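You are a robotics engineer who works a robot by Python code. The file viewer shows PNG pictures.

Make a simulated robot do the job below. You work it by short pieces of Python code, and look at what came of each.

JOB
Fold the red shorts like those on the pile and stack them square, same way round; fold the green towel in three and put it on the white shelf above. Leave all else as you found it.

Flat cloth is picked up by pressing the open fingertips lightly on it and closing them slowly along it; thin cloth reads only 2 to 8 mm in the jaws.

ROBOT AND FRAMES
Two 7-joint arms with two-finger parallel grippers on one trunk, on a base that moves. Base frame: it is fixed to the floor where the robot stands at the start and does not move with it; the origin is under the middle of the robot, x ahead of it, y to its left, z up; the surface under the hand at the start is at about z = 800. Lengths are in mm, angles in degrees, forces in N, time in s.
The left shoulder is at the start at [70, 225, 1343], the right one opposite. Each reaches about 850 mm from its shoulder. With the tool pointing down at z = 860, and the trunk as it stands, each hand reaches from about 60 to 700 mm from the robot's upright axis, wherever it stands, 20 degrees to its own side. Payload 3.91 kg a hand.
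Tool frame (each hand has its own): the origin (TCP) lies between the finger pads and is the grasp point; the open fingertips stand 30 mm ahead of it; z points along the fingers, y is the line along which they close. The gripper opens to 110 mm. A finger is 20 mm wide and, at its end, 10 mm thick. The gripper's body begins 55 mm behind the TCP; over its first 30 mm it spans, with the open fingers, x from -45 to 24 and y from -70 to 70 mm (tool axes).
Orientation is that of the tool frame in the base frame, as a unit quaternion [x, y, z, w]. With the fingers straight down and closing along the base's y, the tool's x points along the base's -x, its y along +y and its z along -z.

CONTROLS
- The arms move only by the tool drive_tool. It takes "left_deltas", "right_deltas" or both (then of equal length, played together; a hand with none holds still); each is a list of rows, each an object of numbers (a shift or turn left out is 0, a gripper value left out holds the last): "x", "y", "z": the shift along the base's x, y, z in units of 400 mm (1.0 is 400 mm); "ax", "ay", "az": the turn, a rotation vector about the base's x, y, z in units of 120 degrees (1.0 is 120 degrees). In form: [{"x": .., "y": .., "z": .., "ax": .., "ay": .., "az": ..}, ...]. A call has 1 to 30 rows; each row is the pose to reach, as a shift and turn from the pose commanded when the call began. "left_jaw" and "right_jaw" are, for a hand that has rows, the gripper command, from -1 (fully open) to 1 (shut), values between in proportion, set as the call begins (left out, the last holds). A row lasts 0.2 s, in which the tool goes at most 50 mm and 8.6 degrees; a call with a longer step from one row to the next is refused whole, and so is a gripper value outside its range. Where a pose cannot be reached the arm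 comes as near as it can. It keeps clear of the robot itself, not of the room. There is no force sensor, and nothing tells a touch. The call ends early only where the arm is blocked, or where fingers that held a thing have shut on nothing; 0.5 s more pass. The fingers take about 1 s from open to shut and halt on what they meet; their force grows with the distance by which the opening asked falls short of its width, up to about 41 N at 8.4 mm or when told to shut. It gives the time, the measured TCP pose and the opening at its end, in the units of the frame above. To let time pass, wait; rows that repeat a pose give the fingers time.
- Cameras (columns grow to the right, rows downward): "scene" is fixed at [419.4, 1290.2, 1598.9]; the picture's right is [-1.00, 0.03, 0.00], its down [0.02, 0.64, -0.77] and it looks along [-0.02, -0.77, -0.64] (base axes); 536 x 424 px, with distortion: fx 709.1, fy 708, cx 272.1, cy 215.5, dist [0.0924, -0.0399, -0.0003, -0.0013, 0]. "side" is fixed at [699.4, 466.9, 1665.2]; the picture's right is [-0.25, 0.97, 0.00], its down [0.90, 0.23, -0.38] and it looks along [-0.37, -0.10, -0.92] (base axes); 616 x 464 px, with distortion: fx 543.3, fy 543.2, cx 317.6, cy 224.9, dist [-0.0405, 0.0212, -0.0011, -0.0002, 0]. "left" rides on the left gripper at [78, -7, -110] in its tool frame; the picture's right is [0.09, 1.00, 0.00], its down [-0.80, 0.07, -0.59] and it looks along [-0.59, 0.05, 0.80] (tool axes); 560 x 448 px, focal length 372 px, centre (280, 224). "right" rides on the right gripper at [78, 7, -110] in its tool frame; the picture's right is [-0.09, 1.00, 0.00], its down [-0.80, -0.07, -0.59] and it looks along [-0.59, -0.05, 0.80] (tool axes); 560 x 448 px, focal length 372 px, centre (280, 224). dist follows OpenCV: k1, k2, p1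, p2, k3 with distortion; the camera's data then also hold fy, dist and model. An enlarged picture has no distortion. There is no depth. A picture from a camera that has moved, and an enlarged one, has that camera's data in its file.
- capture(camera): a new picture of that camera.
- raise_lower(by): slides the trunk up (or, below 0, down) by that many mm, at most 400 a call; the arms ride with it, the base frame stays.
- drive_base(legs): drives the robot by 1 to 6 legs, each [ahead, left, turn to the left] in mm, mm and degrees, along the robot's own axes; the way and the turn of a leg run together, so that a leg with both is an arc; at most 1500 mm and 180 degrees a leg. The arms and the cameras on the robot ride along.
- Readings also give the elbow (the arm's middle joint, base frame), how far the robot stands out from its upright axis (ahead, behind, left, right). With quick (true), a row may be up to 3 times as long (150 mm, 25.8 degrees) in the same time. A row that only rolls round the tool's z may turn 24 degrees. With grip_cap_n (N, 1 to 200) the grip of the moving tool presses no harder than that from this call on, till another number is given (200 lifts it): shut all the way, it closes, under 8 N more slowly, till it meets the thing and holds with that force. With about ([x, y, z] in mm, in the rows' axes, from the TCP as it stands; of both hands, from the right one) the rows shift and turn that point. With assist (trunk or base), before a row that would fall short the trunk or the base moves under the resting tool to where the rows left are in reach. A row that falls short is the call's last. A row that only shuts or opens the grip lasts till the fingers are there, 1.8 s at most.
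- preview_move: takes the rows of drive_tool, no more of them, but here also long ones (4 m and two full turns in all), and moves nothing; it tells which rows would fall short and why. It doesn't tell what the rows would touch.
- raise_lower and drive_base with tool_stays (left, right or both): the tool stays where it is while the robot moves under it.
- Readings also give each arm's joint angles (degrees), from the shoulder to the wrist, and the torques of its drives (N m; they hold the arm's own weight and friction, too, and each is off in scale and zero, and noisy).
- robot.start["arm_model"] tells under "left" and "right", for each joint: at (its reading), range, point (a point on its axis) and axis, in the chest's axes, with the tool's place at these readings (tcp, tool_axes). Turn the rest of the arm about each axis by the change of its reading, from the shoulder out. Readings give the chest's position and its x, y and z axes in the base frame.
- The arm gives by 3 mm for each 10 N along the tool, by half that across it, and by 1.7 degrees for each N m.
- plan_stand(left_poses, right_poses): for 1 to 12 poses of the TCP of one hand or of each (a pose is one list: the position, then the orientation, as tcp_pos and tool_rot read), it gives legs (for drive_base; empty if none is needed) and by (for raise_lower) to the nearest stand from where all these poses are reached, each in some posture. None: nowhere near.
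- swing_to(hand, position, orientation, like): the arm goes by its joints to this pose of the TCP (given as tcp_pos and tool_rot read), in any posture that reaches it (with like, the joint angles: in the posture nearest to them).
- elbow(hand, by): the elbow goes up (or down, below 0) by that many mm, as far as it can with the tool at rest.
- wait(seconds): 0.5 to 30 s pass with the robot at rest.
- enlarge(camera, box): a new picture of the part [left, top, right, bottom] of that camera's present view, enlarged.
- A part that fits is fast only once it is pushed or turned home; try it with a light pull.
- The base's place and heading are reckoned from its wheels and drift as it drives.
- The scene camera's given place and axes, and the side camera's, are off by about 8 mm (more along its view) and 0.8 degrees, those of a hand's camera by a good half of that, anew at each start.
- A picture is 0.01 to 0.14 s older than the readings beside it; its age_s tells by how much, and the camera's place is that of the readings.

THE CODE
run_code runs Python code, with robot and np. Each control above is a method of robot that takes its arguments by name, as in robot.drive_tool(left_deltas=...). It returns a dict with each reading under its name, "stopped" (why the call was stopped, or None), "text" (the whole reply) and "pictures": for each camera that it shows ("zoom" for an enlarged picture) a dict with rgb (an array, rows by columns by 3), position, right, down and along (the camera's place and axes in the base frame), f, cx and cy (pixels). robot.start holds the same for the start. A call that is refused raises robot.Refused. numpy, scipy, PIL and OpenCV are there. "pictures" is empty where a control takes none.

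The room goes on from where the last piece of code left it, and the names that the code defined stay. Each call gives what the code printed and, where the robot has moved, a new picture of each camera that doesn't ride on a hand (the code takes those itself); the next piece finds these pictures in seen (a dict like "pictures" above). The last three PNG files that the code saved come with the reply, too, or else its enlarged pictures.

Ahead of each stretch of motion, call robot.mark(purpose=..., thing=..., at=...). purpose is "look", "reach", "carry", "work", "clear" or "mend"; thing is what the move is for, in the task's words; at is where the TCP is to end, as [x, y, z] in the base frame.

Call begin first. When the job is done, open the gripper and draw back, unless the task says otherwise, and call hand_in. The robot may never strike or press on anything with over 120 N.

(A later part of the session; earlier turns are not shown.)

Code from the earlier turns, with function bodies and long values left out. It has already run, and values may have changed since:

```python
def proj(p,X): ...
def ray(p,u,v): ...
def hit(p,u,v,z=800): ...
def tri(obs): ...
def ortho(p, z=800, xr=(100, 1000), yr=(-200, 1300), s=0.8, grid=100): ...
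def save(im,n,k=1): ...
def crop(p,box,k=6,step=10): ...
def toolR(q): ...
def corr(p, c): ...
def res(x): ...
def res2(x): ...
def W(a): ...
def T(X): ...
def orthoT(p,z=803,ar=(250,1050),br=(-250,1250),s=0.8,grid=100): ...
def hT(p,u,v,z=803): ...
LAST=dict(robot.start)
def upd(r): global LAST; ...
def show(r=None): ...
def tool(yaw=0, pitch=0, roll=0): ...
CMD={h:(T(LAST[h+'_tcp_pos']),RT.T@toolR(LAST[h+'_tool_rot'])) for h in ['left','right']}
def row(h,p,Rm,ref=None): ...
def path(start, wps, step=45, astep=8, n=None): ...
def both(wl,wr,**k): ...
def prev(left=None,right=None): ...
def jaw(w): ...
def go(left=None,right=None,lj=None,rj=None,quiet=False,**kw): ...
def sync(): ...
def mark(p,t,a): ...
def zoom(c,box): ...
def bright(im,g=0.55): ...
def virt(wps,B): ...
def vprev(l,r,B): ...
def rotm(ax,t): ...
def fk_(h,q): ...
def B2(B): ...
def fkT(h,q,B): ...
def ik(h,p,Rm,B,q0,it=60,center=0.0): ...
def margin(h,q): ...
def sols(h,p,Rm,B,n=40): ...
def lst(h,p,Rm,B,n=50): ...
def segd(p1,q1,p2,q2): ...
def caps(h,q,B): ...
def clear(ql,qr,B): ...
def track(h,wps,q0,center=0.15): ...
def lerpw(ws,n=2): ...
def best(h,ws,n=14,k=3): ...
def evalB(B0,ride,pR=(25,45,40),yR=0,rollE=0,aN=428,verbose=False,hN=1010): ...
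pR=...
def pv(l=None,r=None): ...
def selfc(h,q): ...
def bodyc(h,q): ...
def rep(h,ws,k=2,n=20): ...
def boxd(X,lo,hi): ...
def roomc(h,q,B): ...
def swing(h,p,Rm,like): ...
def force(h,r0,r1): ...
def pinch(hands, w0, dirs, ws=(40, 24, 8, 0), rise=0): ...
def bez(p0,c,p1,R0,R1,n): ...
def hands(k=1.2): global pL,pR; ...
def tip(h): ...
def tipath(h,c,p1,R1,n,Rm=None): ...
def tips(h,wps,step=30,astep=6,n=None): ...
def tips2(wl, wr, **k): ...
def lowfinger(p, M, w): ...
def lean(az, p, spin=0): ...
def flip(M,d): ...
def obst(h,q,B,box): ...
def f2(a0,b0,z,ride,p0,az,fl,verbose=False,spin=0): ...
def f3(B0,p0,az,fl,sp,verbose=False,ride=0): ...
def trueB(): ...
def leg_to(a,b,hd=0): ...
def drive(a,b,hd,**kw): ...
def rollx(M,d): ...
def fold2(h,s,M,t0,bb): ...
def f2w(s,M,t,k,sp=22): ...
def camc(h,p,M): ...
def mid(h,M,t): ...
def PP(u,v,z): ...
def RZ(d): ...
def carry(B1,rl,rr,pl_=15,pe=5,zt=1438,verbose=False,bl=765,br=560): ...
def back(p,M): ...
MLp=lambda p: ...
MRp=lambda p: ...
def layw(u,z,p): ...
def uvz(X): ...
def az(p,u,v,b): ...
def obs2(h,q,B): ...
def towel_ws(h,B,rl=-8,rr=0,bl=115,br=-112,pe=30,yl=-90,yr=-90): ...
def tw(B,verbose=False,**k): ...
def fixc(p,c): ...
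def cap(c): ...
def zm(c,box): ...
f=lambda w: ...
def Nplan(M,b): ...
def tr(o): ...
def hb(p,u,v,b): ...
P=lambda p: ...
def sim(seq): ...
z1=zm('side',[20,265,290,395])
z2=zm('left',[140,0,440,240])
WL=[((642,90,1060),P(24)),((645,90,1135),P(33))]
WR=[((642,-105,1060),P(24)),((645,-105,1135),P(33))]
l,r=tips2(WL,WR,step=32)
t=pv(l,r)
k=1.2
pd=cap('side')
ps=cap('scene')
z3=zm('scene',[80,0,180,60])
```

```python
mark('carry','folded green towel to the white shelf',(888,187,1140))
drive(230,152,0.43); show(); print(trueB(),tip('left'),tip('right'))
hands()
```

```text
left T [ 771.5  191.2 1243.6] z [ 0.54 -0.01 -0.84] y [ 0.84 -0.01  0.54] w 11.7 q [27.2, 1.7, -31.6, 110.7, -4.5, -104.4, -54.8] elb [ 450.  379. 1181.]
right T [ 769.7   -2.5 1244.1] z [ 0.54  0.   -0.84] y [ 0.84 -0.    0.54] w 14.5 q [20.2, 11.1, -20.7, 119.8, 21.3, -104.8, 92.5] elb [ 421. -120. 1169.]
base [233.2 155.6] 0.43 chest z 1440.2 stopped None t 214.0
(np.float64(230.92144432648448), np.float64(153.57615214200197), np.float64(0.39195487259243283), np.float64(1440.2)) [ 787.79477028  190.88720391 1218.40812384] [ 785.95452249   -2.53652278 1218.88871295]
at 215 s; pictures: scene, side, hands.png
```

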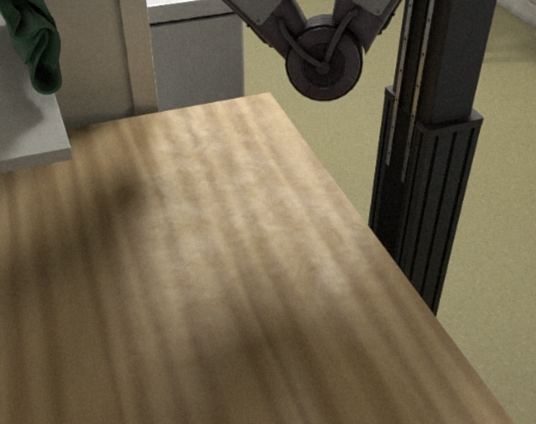

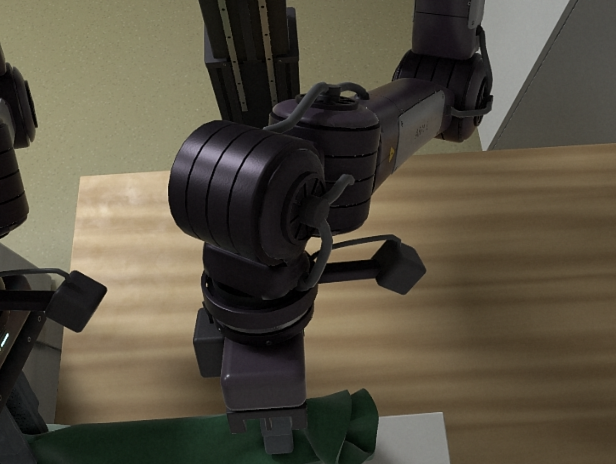

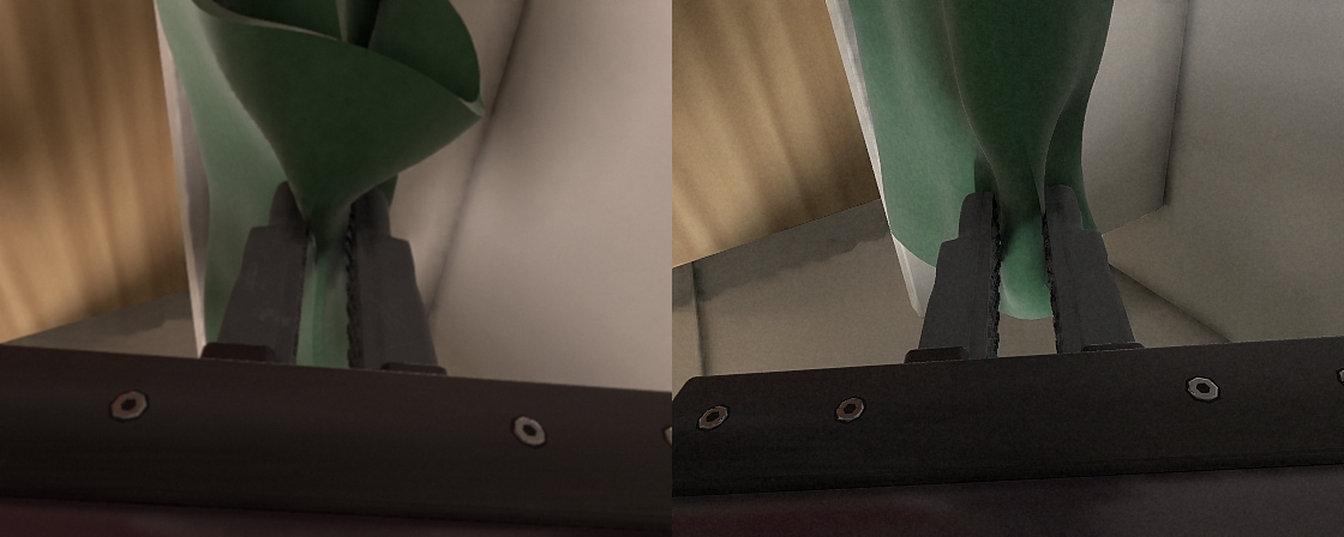

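```python
k=1.2
print('wall L',[hT(pL,u/k,v/k,1098).tolist() for u,v in [(526,3),(490,120),(428,310)]],'wall R',[hT(pR,(u-672)/k,v/k,1098).tolist() for u,v in [(1163,205),(1186,3)]])
print('front L',[hT(pL,u/k,v/k,1098).tolist() for u,v in [(166,40),(186,200),(204,330)]],'R',[hT(pR,(u-672)/k,v/k,1098).tolist() for u,v in [(838,3),(880,175),(920,310)]])
pd=cap('side'); print('finger',hT(pd,278,455,1222))
bl,br=191,-3
def WW(seq): return [((a,bl,z),P(p)) for a,z,p in seq],[((a,br,z),P(p)) for a,z,p in seq]
S1=[(806,1200,29),(822,1186,26),(848,1166,21),(866,1148,16),(868,1130,10),(868,1118,4),(870,1112,1),(893,1108,0),(918,1108,0),(918,1150,6),(880,1190,20)]
l,r=tips2(*WW(S1),step=22); print(len(l),pv(l,r)[:400])
B=trueB()
for h,w in (('left',l),('right',r)):
    qs,em=track(h,[(p,M,B) for p,M in w],np.array(LAST[h+'_joint angles']),center=0)
    print(h,round(em,1),[round(q[5]) for q in qs],[round(min(obs2(h,q,B)[i] for q in qs)) for i in range(3)])
```

```text
wall L [[1019.0, 232.7, 1098.0], [1017.0, 152.4, 1098.0], [1006.4, -45.7, 1098.0]] wall R [[1011.1, -132.7, 1098.0], [1008.3, 25.4, 1098.0]]
front L [[774.3, 215.3, 1098.0], [773.9, 134.9, 1098.0], [774.6, 33.7, 1098.0]] R [[775.3, 56.6, 1098.0], [772.3, -25.0, 1098.0], [773.4, -125.0, 1098.0]]
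finger [ 801.   187.8 1222. ]
19 every row is in reach
left 0.3 [-104, -103, -103, -102, -102, -101, -101, -102, -103, -103, -101, -99, -95, -91, -95, -98, -100, -101, -102] [373, 80, 325]
right 0.1 [-104, -104, -104, -104, -104, -104, -104, -106, -108, -108, -106, -104, -102, -99, -102, -103, -104, -105, -105] [103, 80, 313]
at 215 s; pictures: scene, side
```

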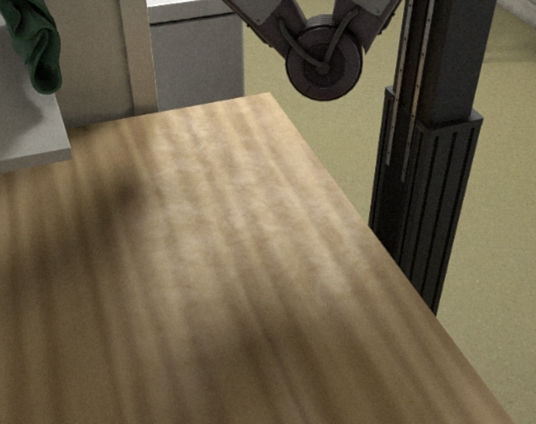

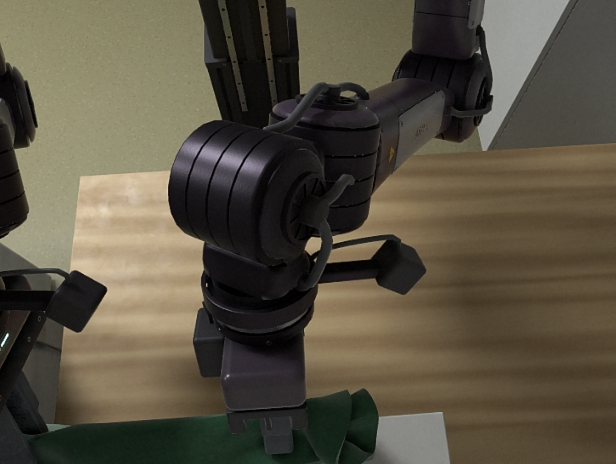

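```python
l,r=tips2(*WW([(810,1200,30),(826,1186,27),(850,1167,23),(868,1150,19)]),step=20)
go(l,r)
hands()
z3=zm('scene',[0,30,100,150]); save(bright(z3['rgb']),'z3',1.6)
```

```text
left T [ 857.7  190.  1178. ] z [ 0.33 -0.   -0.94] y [0.94 0.   0.33] w 11.2 q [36.8, -8.2, -20.9, 80.1, -5.7, -99.1, -62.4] elb [ 490.  332. 1215.]
right T [ 857.6   -3.3 1178.7] z [ 0.33  0.   -0.95] y [0.95 0.   0.33] w 14.5 q [32.4, 0.7, -14.1, 88.7, 19.1, -101.8, 85.1] elb [ 478.  -67. 1198.]
base [233.1 155.7] 0.43 chest z 1440.2 stopped None t 217.1
at 217 s; pictures: scene, side, hands.png, z3.png
```

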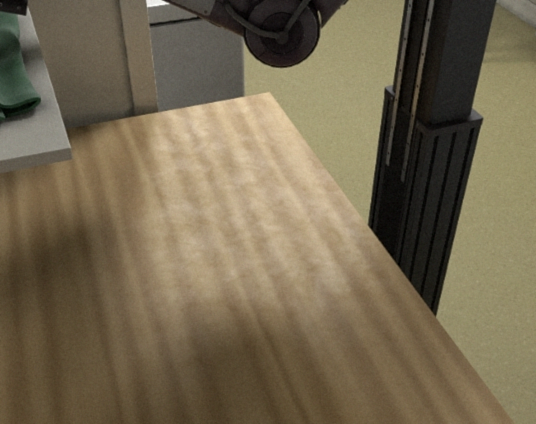

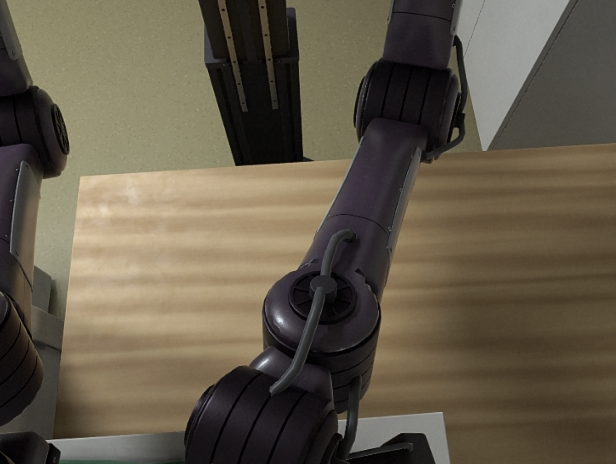

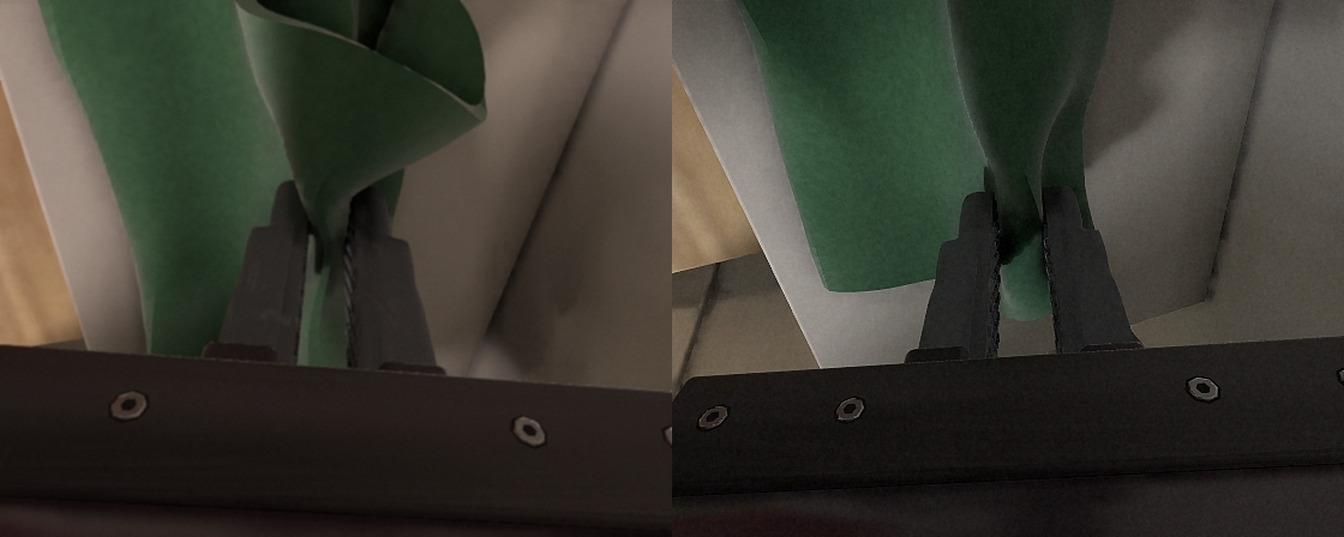

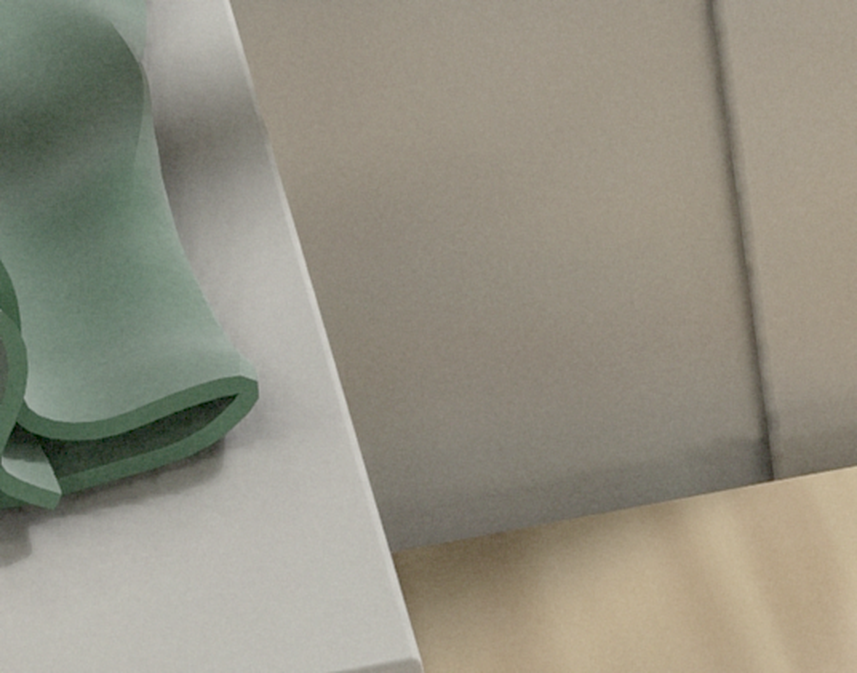

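```python
k=1.2
print('near L',[hT(pL,u/k,v/k,1106).tolist() for u,v in [(45,3),(95,140),(130,240),(147,345)]],'R',[hT(pR,(u-672)/k,v/k,1106).tolist() for u,v in [(742,3),(780,150),(828,290)]], hb(z3,258/1.6,390/1.6,250))
l,r=tips2(*WW([(873,1134,14),(877,1121,7),(880,1113,1)]),step=12)
go(l,r); print([ (T(LAST[h+'_tcp_pos'])-CMD[h][0]).round(1) for h in ('left','right')])
hands()
z3=zm('scene',[0,30,100,150]); save(bright(z3['rgb']),'z3',1.4)
```

```text
near L [[795.2, 237.1, 1106.0], [799.6, 197.7, 1106.0], [803.6, 157.5, 1106.0], [801.1, 99.6, 1106.0]] R [[801.6, 64.2, 1106.0], [796.0, 20.2, 1106.0], [792.7, -42.1, 1106.0]] [ 792.8  250.  1115.4]
!! left err [-1.9 -1.3  7.9]
!! right err [-2.2  0.9  5.4]
left T [ 877.5  189.7 1150.9] z [ 0.03 -0.01 -1.  ] y [ 1.   -0.01  0.03] w 11.1 q [50.8, -14.6, -10.1, 52.0, -5.9, -102.7, -67.3] elb [ 535.  303. 1273.]
right T [ 877.3   -2.1 1148.4] z [ 0.02  0.   -1.  ] y [1.   0.   0.02] w 14.6 q [45.7, -3.2, -10.3, 62.7, 16.8, -107.5, 83.8] elb [ 528.  -49. 1245.]
base [233.  155.7] 0.43 chest z 1440.4 stopped None t 218.9
[array([-1.9, -1.3,  7.9]), array([-2.2,  0.9,  5.4])]
at 219 s; pictures: scene, side, hands.png, z3.png
```

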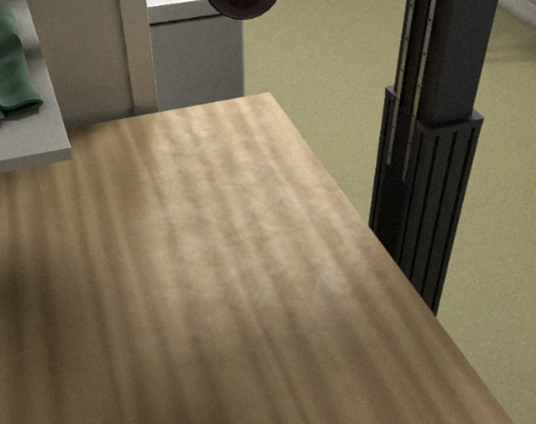

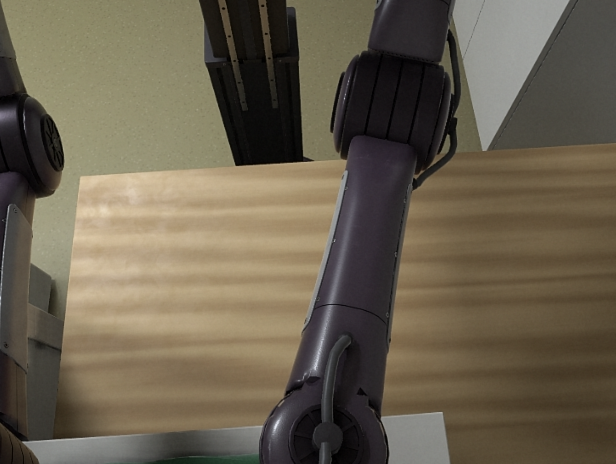

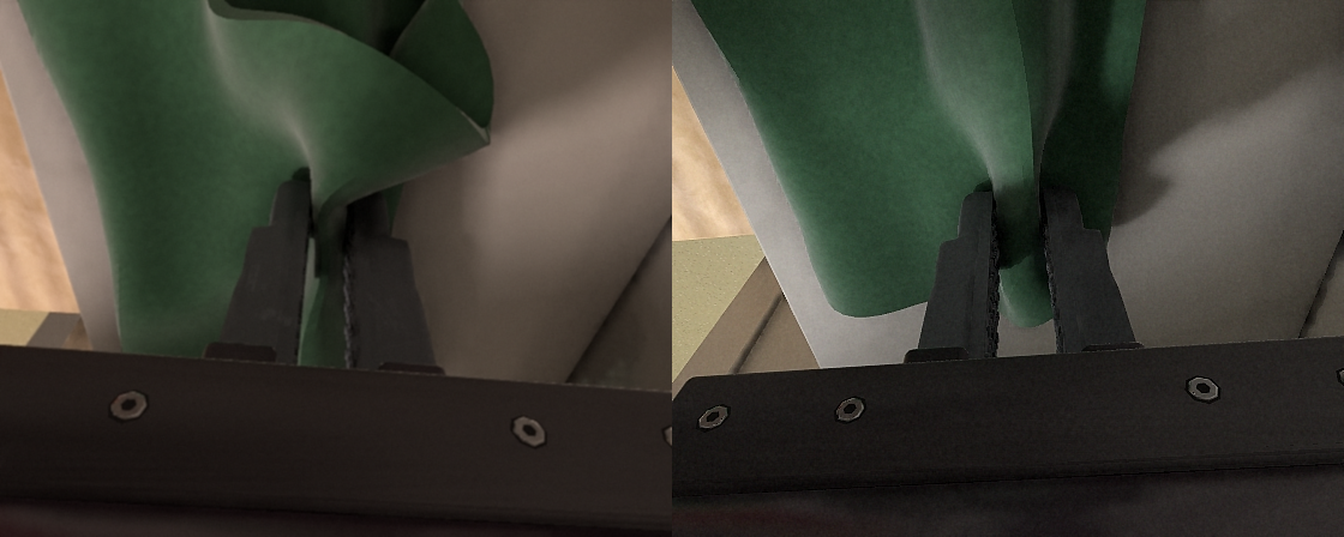

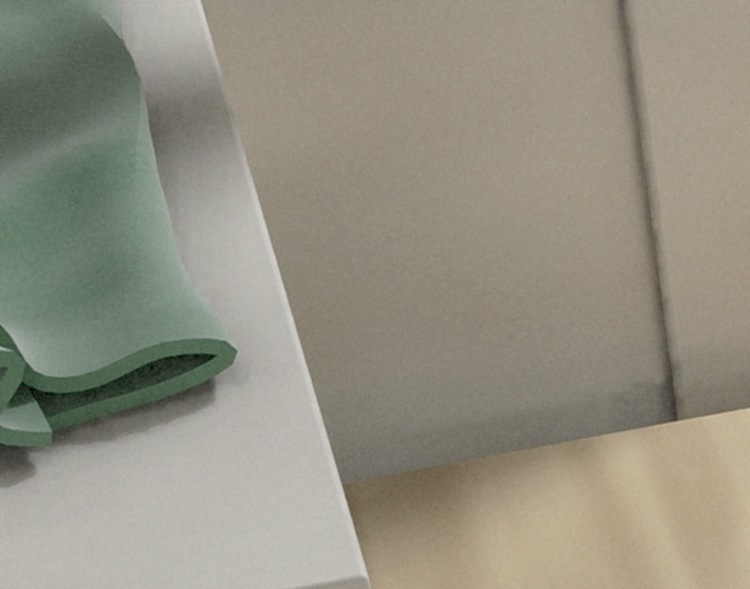

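```python
k=1.2
for z in (1098,1103,1108):
    print(z,'front L',[hT(pL,u/k,v/k,z)[:2].tolist() for u,v in [(3,78),(45,215),(88,345)]],'R',[hT(pR,(u-672)/k,v/k,z)[:2].tolist() for u,v in [(675,70),(740,205),(818,365)]],
      'wall L',[hT(pL,u/k,v/k,z)[:2].tolist() for u,v in [(668,218),(568,378)]],'R',[hT(pR,(u-672)/k,v/k,z)[:2].tolist() for u,v in [(1341,250),(1299,335)]])
    print('   near',[hT(pL,u/k,v/k,z+8)[:2].tolist() for u,v in [(22,3),(85,150),(110,250),(120,345)]],[hT(pR,(u-672)/k,v/k,z+8)[:2].tolist() for u,v in [(692,3),(770,150),(832,305)]])
z2=zm('left',[220,0,460,240]); save(bright(z2['rgb']),'z2',1.4)
z4=zm('right',[240,40,460,300]); save(bright(z4['rgb']),'z4',1.4)
```

```text
1098 front L [[775.7, 215.0], [774.0, 166.1], [772.9, 95.9]] R [[773.8, 49.9], [773.1, 1.9], [772.3, -87.7]] wall L [[1012.4, 182.1], [1011.4, 85.9]] R [[1011.5, -43.2], [1008.6, -92.9]]
   near [[792.6, 237.5], [799.1, 196.8], [798.7, 157.4], [792.1, 105.6]] [[792.9, 67.2], [797.3, 24.5], [796.1, -43.7]]
1103 front L [[779.0, 216.5], [777.3, 169.2], [776.2, 101.4]] R [[777.2, 50.6], [776.6, 4.3], [775.7, -82.4]] wall L [[1007.6, 184.7], [1006.7, 91.7]] R [[1007.1, -39.4], [1004.3, -87.4]]
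   near [[795.5, 238.3], [801.7, 199.0], [801.3, 161.0], [795.0, 111.1]] [[795.8, 67.4], [800.1, 26.1], [798.9, -39.7]]
1108 front L [[782.2, 218.0], [780.6, 172.4], [779.5, 106.9]] R [[780.6, 51.4], [780.0, 6.6], [779.2, -77.1]] wall L [[1002.9, 187.3], [1002.0, 97.6]] R [[1002.7, -35.6], [1000.1, -82.0]]
   near [[798.3, 239.0], [804.3, 201.2], [803.9, 164.7], [797.8, 116.5]] [[798.8, 67.7], [802.9, 27.8], [801.7, -35.6]]
at 219 s; pictures: z2.png, z4.png
```

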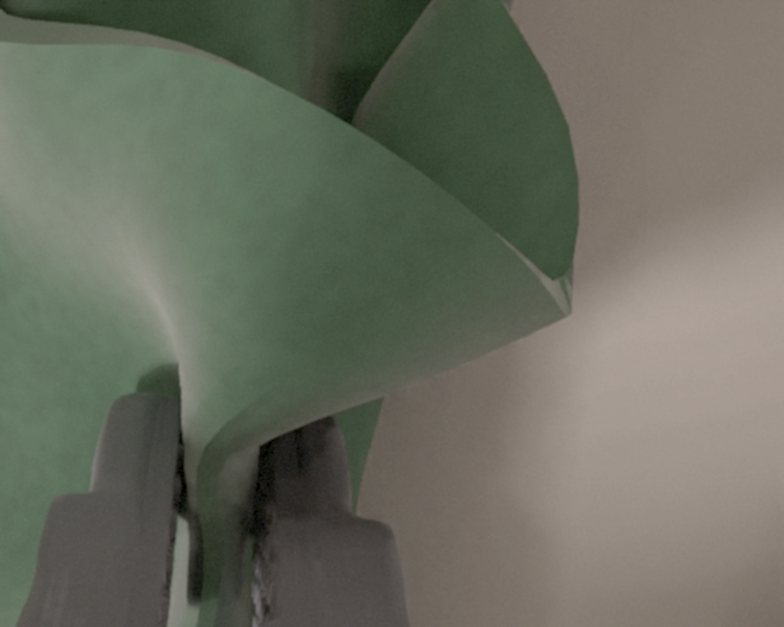

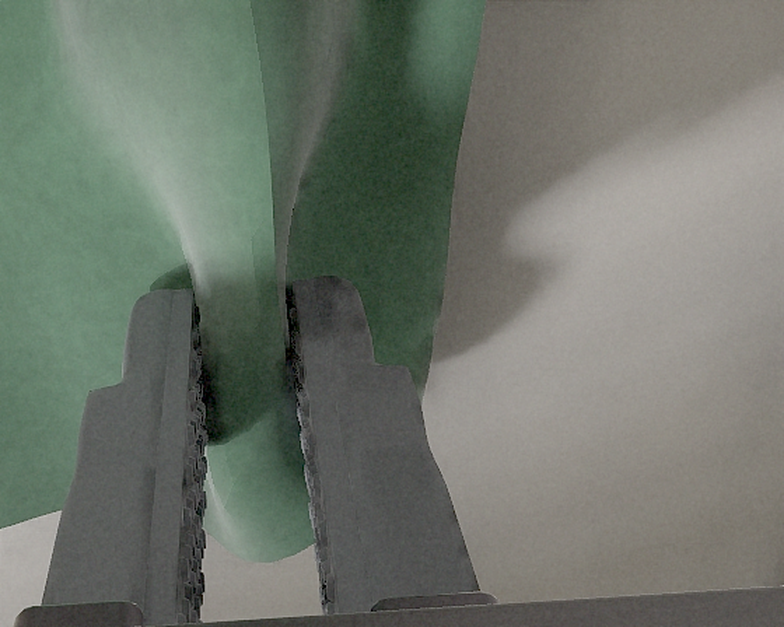

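```python
mark('clear','folded green towel: spread the pinch flat and let go',(920,191,1137))
l,r=tips2(*WW([(885,1113,0.5),(890,1111,0)]),step=30)
go(l,r,lj=30,rj=30); print([ (T(LAST[h+'_tcp_pos'])-CMD[h][0]).round(1) for h in ('left','right')])
hands()
```

```text
!! left err [-0.7 -1.8  5.1]
left T [ 889.3  189.2 1146.1] z [ 0.01 -0.   -1.  ] y [ 1.   -0.    0.01] w 30.1 q [54.3, -15.0, -9.1, 45.5, -5.6, -100.8, -67.6] elb [ 544.  302. 1288.]
right T [ 888.8   -3.2 1144.5] z [ 0.  0. -1.] y [1.   0.01 0.  ] w 29.8 q [48.5, -3.8, -9.2, 57.5, 16.3, -106.3, 83.5] elb [ 538.  -46. 1257.]
base [233.2 155.6] 0.43 chest z 1440.3 stopped None t 220.0
[array([-0.7, -1.8,  5.1]), array([-1.2, -0.2,  3.5])]
at 220 s; pictures: scene, side, hands.png
```

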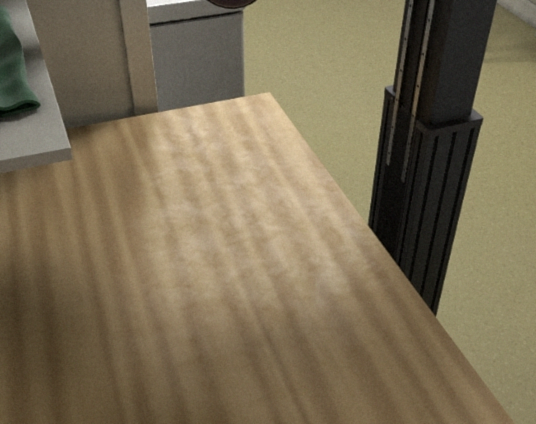

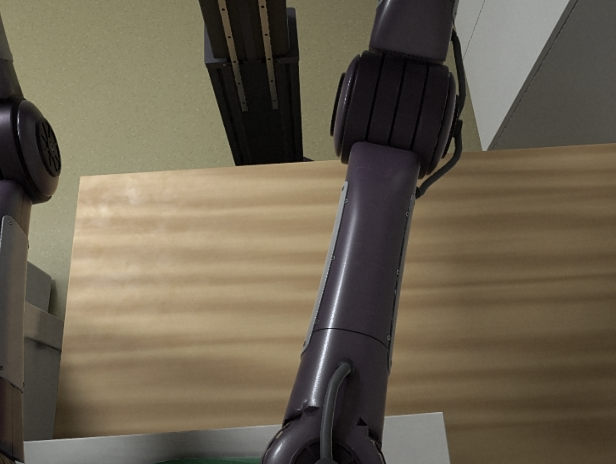

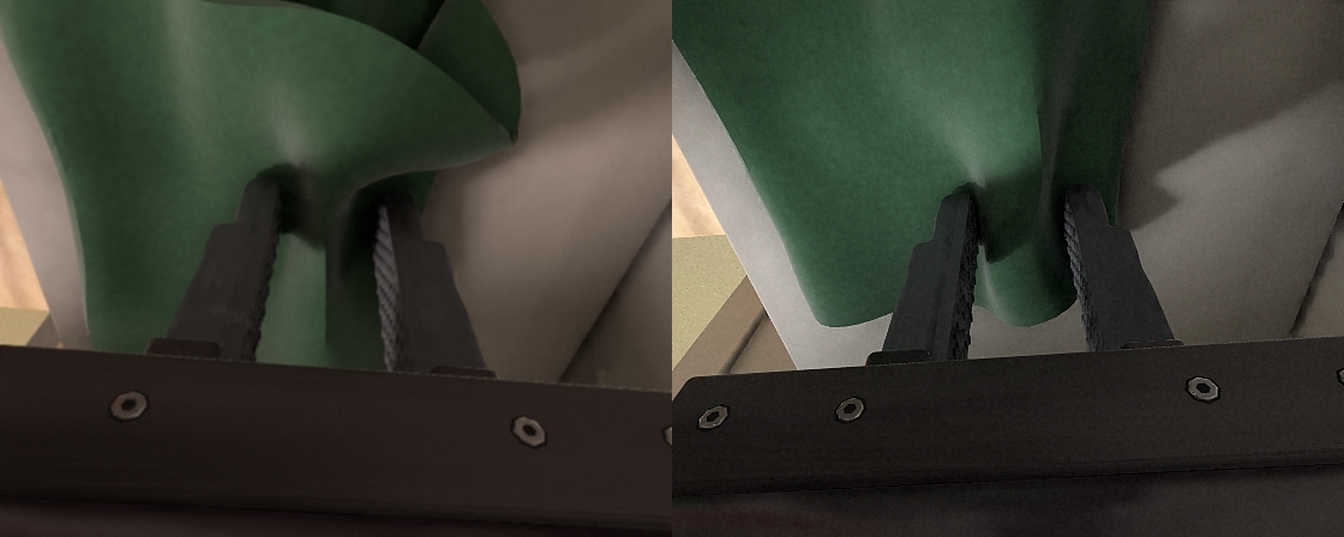

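```python
for a0,a1,w in [(896,902,48),(908,914,66)]:
    l,r=tips2([((a,bl-1,1112.5),P(0)) for a in (a0,a1)],[((a,br,1111.5),P(0)) for a in (a0,a1)],step=30)
    go(l,r,lj=w,rj=w,quiet=True); print(w,[ (T(LAST[h+'_tcp_pos'])-CMD[h][0]).round(1) for h in ('left','right')])
show(); hands()
z3=zm('scene',[0,30,100,150]); save(bright(z3['rgb']),'z3',1.2)
```

```text
48 [array([-0.9, -1.4,  2.9]), array([-1.5, -0.1,  2.1])]
66 [array([ 0.2, -1.8,  2.5]), array([-0.9, -0.6,  2. ])]
left T [ 914.2  188.2 1145. ] z [-0.01 -0.   -1.  ] y [ 1.   -0.   -0.01] w 63.6 q [64.3, -15.7, -6.9, 28.6, -4.9, -94.1, -68.7] elb [ 566.  298. 1333.]
right T [ 913.1   -3.6 1143.5] z [-0.  0. -1.] y [ 1.    0.01 -0.  ] w 66.0 q [54.4, -5.0, -7.2, 47.2, 15.4, -101.9, 83.3] elb [ 555.  -40. 1283.]
base [233.1 155.7] 0.43 chest z 1440.3 stopped None t 222.2
at 222 s; pictures: scene, side, hands.png, z3.png
```

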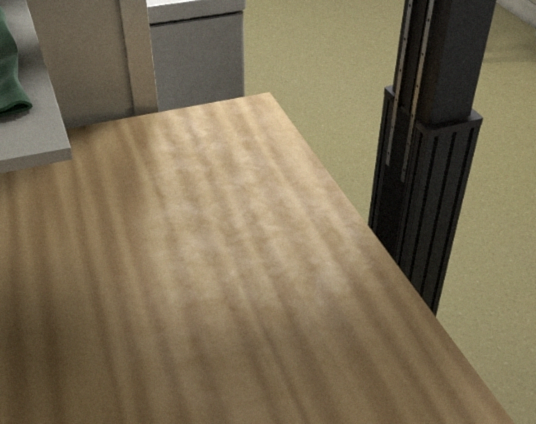

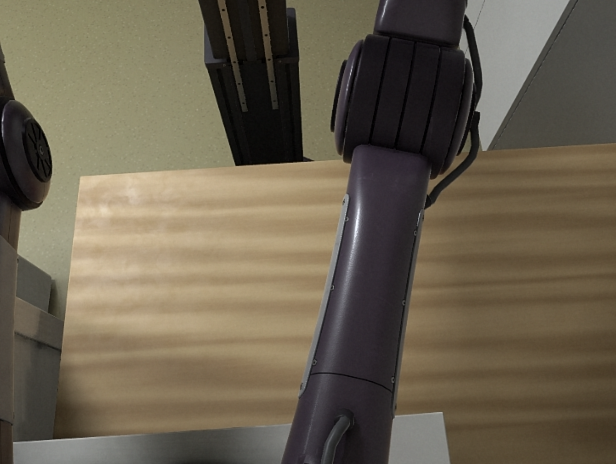

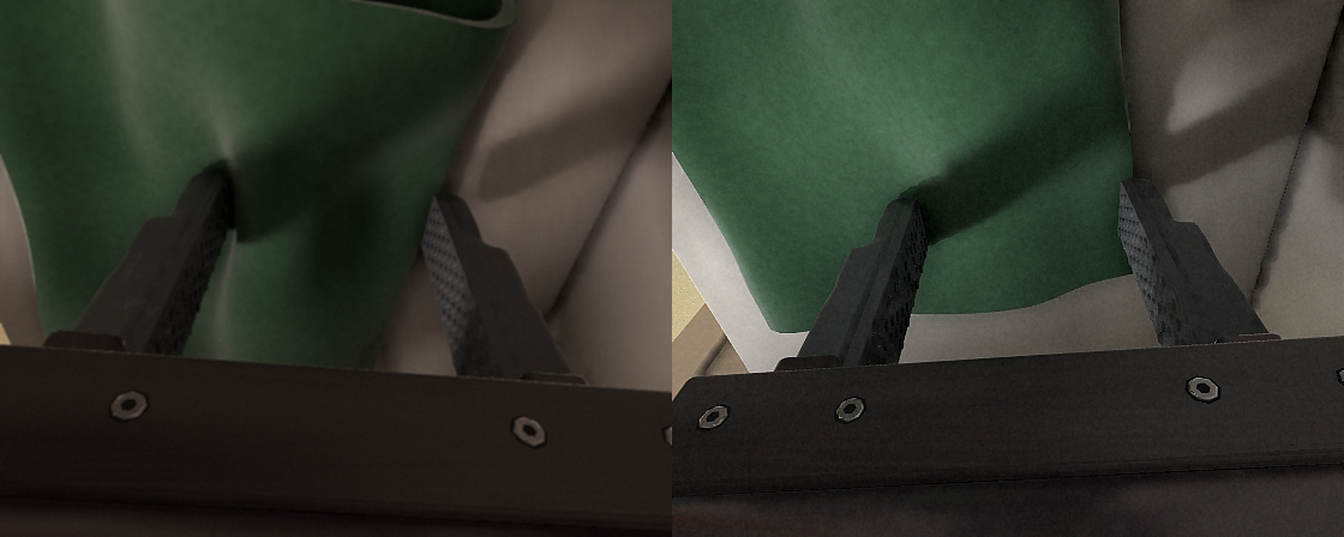

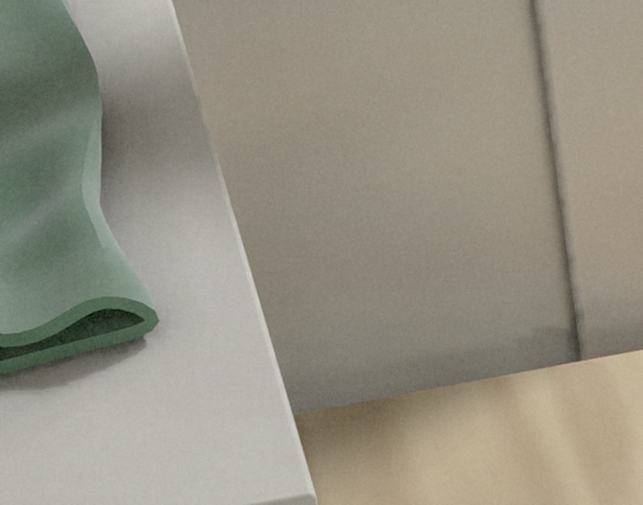

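```python
WL=[((912,190,1130),P(2)),((900,215,1165),P(9)),((885,245,1190),P(15))]
WR=[((912,-3,1130),P(2)),((900,-3,1165),P(9)),((885,-3,1190),P(15))]
l,r=tips2(WL,WR,step=25)
t=pv(l,r); print(t[:200])
if t.startswith('every'):
    mark('clear','folded green towel',(877,245,1219))
    go(l,r); hands()
    z2=zm('left',[100,20,460,308]); save(bright(z2['rgb']),'z2',1.8)
```

```text
every row is in reach
left T [ 875.   243.9 1220.5] z [ 0.26 -0.   -0.97] y [0.97 0.   0.26] w 66.6 q [43.0, -8.9, -10.4, 77.6, -9.8, -106.7, -67.6] elb [ 514.  331. 1238.]
right T [ 875.4   -4.1 1220.3] z [ 0.26  0.   -0.97] y [0.97 0.   0.26] w 66.0 q [42.0, 0.1, -13.7, 81.5, 19.4, -108.7, 83.9] elb [ 516.  -64. 1230.]
base [233.1 155.7] 0.43 chest z 1440.2 stopped None t 224.4
at 224 s; pictures: scene, side, hands.png, z2.png
```

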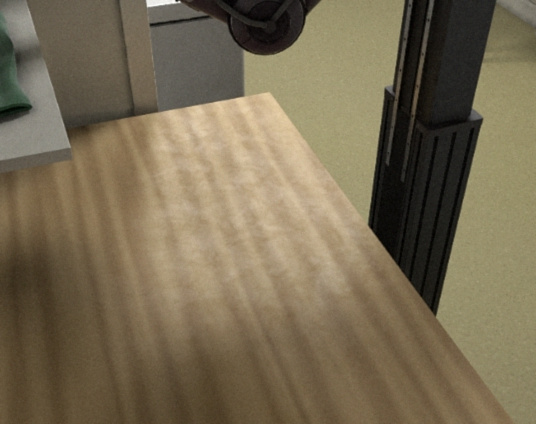

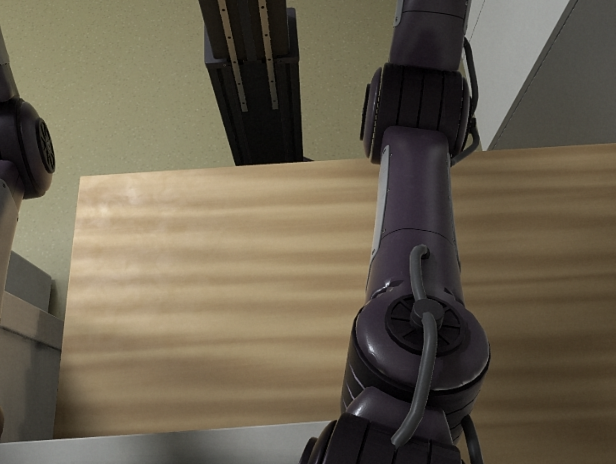

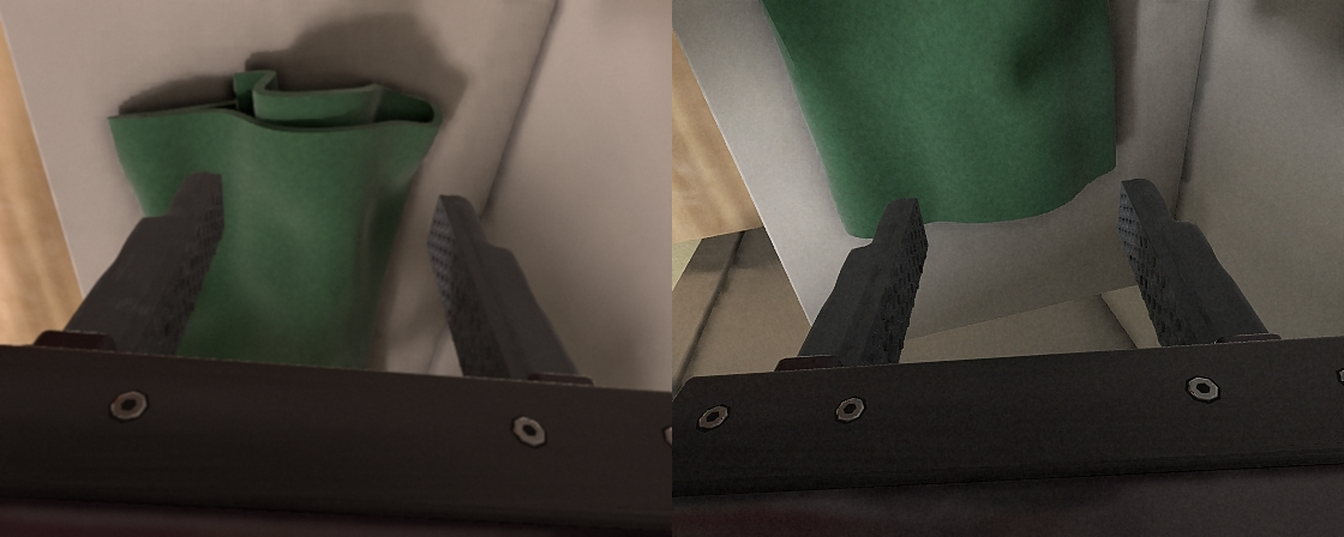

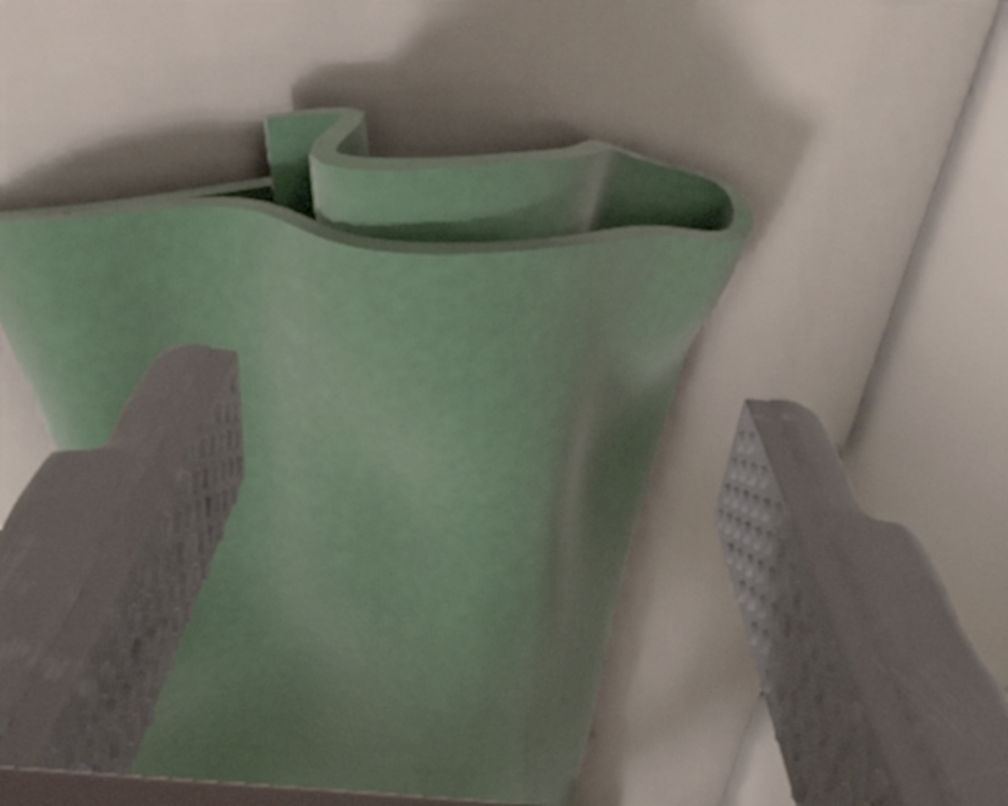

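```python
k=1.2
print('near L',[hT(pL,u/k,v/k,1108)[:2].tolist() for u,v in [(109,118),(125,175),(143,217),(178,352)]],'R',[hT(pR,(u-672)/k,v/k,1108)[:2].tolist() for u,v in [(763,3),(795,85),(825,165),(848,233)]])
for z in (1108,1120,1130):
    print(z,'far L',[hT(pL,u/k,v/k,z)[:2].tolist() for u,v in [(442,115),(415,175),(388,255),(365,365)]],'R',[hT(pR,(u-672)/k,v/k,z)[:2].tolist() for u,v in [(1108,3),(1115,90),(1116,168)]])
print('right end',[hT(pR,(u-672)/k,v/k,1110)[:2].tolist() for u,v in [(850,236),(930,223),(1020,220),(1070,200),(1116,168)]])
z2=zm('left',[170,30,390,140]); save(bright(z2['rgb']),'z2',2)
z4=zm('right',[60,0,420,240]); save(bright(z4['rgb']),'z4',1.8)
z3=zm('scene',[0,60,60,130]); save(bright(z3['rgb']),'z3',1.2)
```

```text
near L [[809.1, 243.9], [810.9, 218.1], [815.1, 196.0], [820.7, 100.0]] R [[811.0, 60.3], [812.1, 30.6], [812.9, -4.9], [812.5, -41.9]]
1108 far L [[963.0, 246.6], [955.2, 214.1], [948.6, 161.7], [947.6, 62.5]] R [[951.4, 45.0], [957.1, 6.9], [960.2, -35.2]]
1120 far L [[956.2, 250.5], [948.8, 219.9], [942.6, 170.6], [941.7, 77.2]] R [[945.7, 46.6], [951.1, 10.6], [954.1, -29.1]]
1130 far L [[950.5, 253.8], [943.5, 224.8], [937.6, 178.0], [936.7, 89.5]] R [[941.0, 47.8], [946.1, 13.7], [949.0, -24.1]]
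right end [[813.4, -42.8], [854.2, -44.6], [902.8, -54.1], [932.4, -48.0], [959.2, -34.2]]
at 224 s; pictures: z2.png, z4.png, z3.png
```

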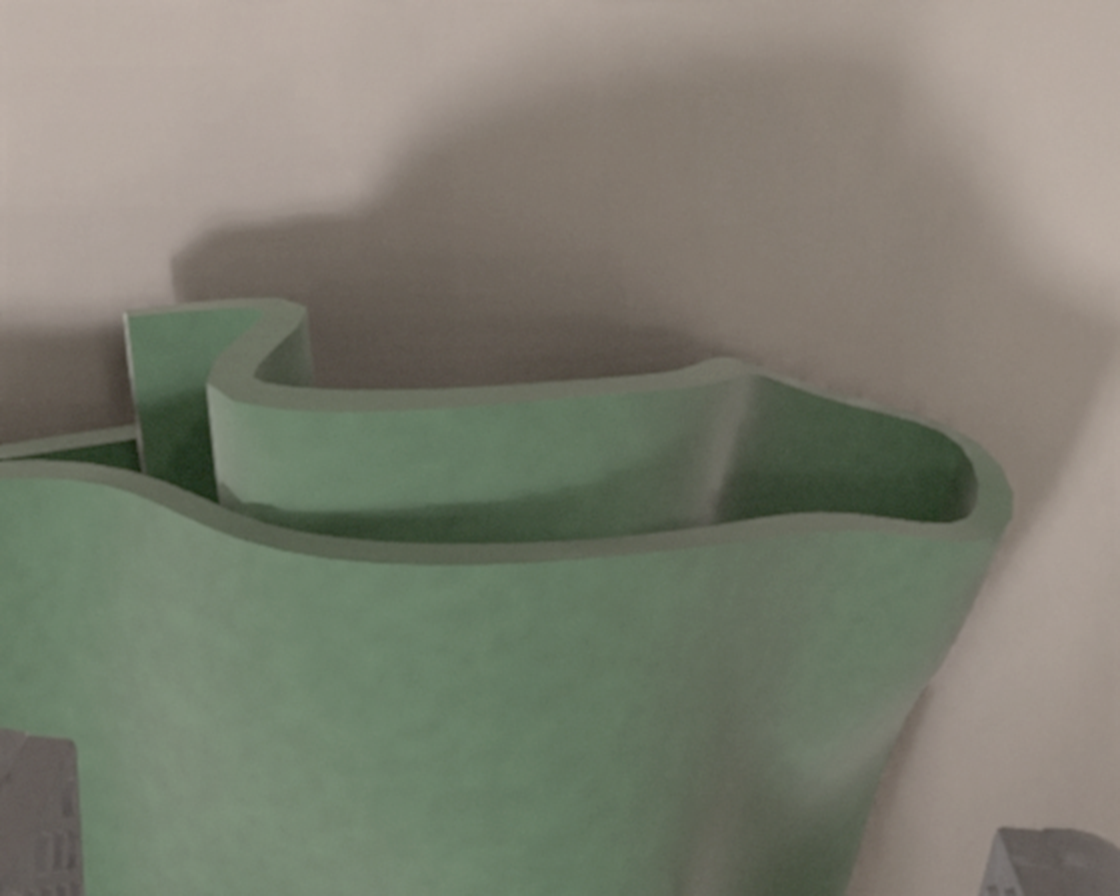

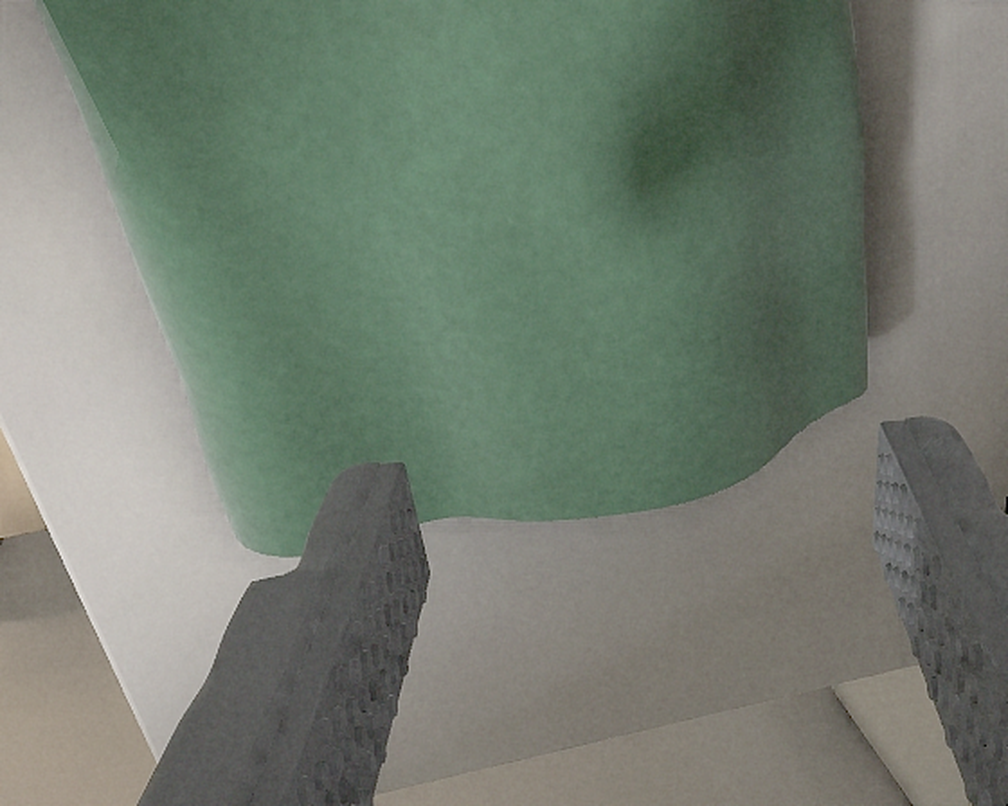

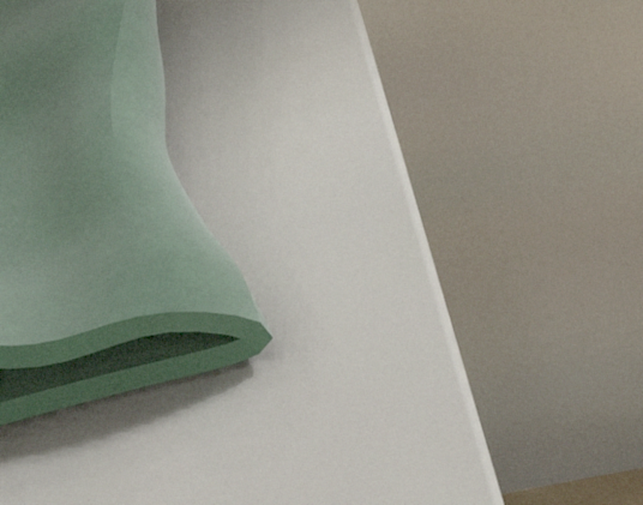

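```python
Mlook=tool(-90,14,-42)
wl=[((882,300,1185),tool(-90,15,-18)),((880,345,1160),Mlook)]
l=f(path((tip('left'),CMD['left'][1]),wl,step=30,astep=7))
t=pv(l,None); print(len(l),t[:300])
B=trueB(); qs,em=track('left',[(p,M,B) for p,M in l],np.array(LAST['left_joint angles']),center=0); print(em,qs[-1].round(),[round(min(obs2('left',q,B)[i] for q in qs)) for i in range(3)])
print('cam',(l[-1][0]+Mlook@np.array([78,-7,-110])).round())
if t.startswith('every'):
    mark('look','folded green towel: its layers at the left end',l[-1][0])
    go(l,None,lj=90)
    pL=cap('left'); save(bright(pL['rgb']),'l',1.6)
```

```text
7 every row is in reach
0.07163158072557205 [  50.  -20.   50.   74.   -9. -108. -101.] [457, 109, 372]
cam [ 839.  493. 1207.]
left T [ 870.1  363.6 1182.7] z [ 0.24 -0.65 -0.72] y [0.97 0.16 0.18] w 89.6 q [46.6, -17.0, 35.6, 75.4, 24.7, -110.0, -125.3] elb [ 520.  305. 1253.]
right T [ 875.5   -2.7 1220.1] z [ 0.26 -0.   -0.97] y [0.97 0.01 0.26] w 66.0 q [41.9, 0.0, -13.7, 81.5, 19.4, -108.7, 84.0] elb [ 516.  -64. 1230.]
base [233.1 155.7] 0.43 chest z 1440.3 stopped None t 227.0
at 227 s; pictures: scene, side, l.png
```

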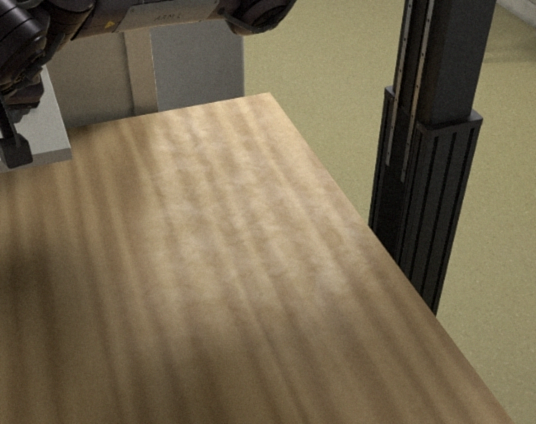

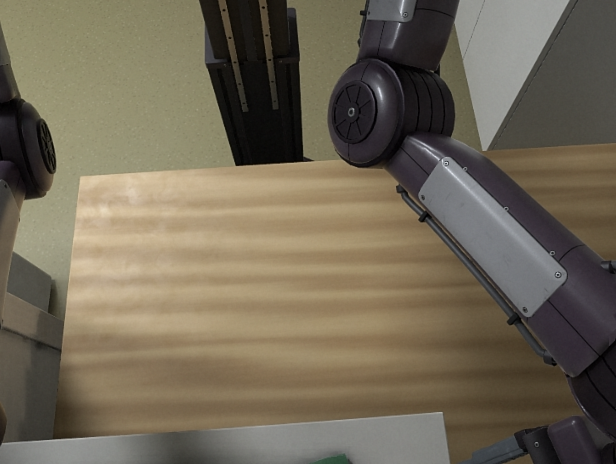

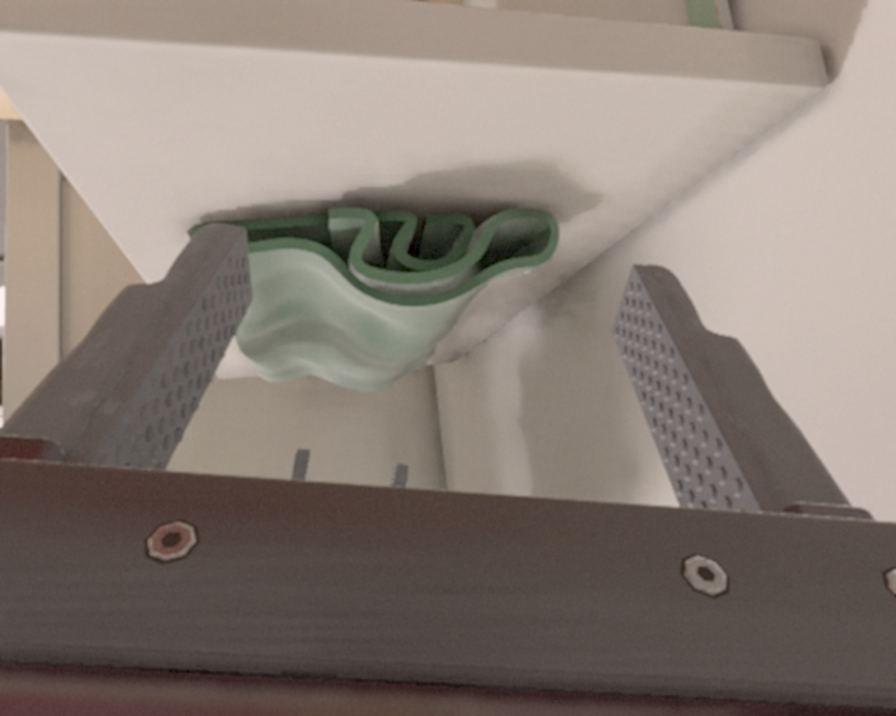

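```python
z2=zm('left',[105,100,365,260]); im=bright(z2['rgb']); save(im[::-1].copy(),'z2',2.2)
H=im.shape[0]; print(im.shape)
k=1.6
print('shelf end corners',hb(pL,826/k,84/k,345),hb(pL,3/k,37/k,345))
for nm,pts,b in [('bottom',[(195,230),(300,218),(385,214),(412,218),(395,250),(420,268),(455,255),(468,225),(428,217)],247),('flap',[(330,213),(372,216),(355,262),(410,285),(470,262),(500,218),(550,218)],265),('top',[(260,245),(320,247),(370,292),(420,300),(490,275),(550,250)],247)]:
    print(nm,[hb(pL,u/k,v/k,b)[[0,2]].round().tolist() for u,v in pts])
```

```text
(448, 560, 3)
shelf end corners [1006.5  345.  1104.1] [ 787.2  345.  1103.4]
bottom [[810.0, 1106.0], [849.0, 1102.0], [883.0, 1101.0], [894.0, 1103.0], [886.0, 1117.0], [896.0, 1125.0], [911.0, 1120.0], [918.0, 1106.0], [901.0, 1102.0]]
flap [[860.0, 1108.0], [875.0, 1110.0], [867.0, 1128.0], [887.0, 1138.0], [911.0, 1129.0], [926.0, 1111.0], [948.0, 1112.0]]
top [[833.0, 1113.0], [856.0, 1115.0], [874.0, 1134.0], [894.0, 1138.0], [925.0, 1129.0], [954.0, 1118.0]]
at 227 s; pictures: z2.png
```

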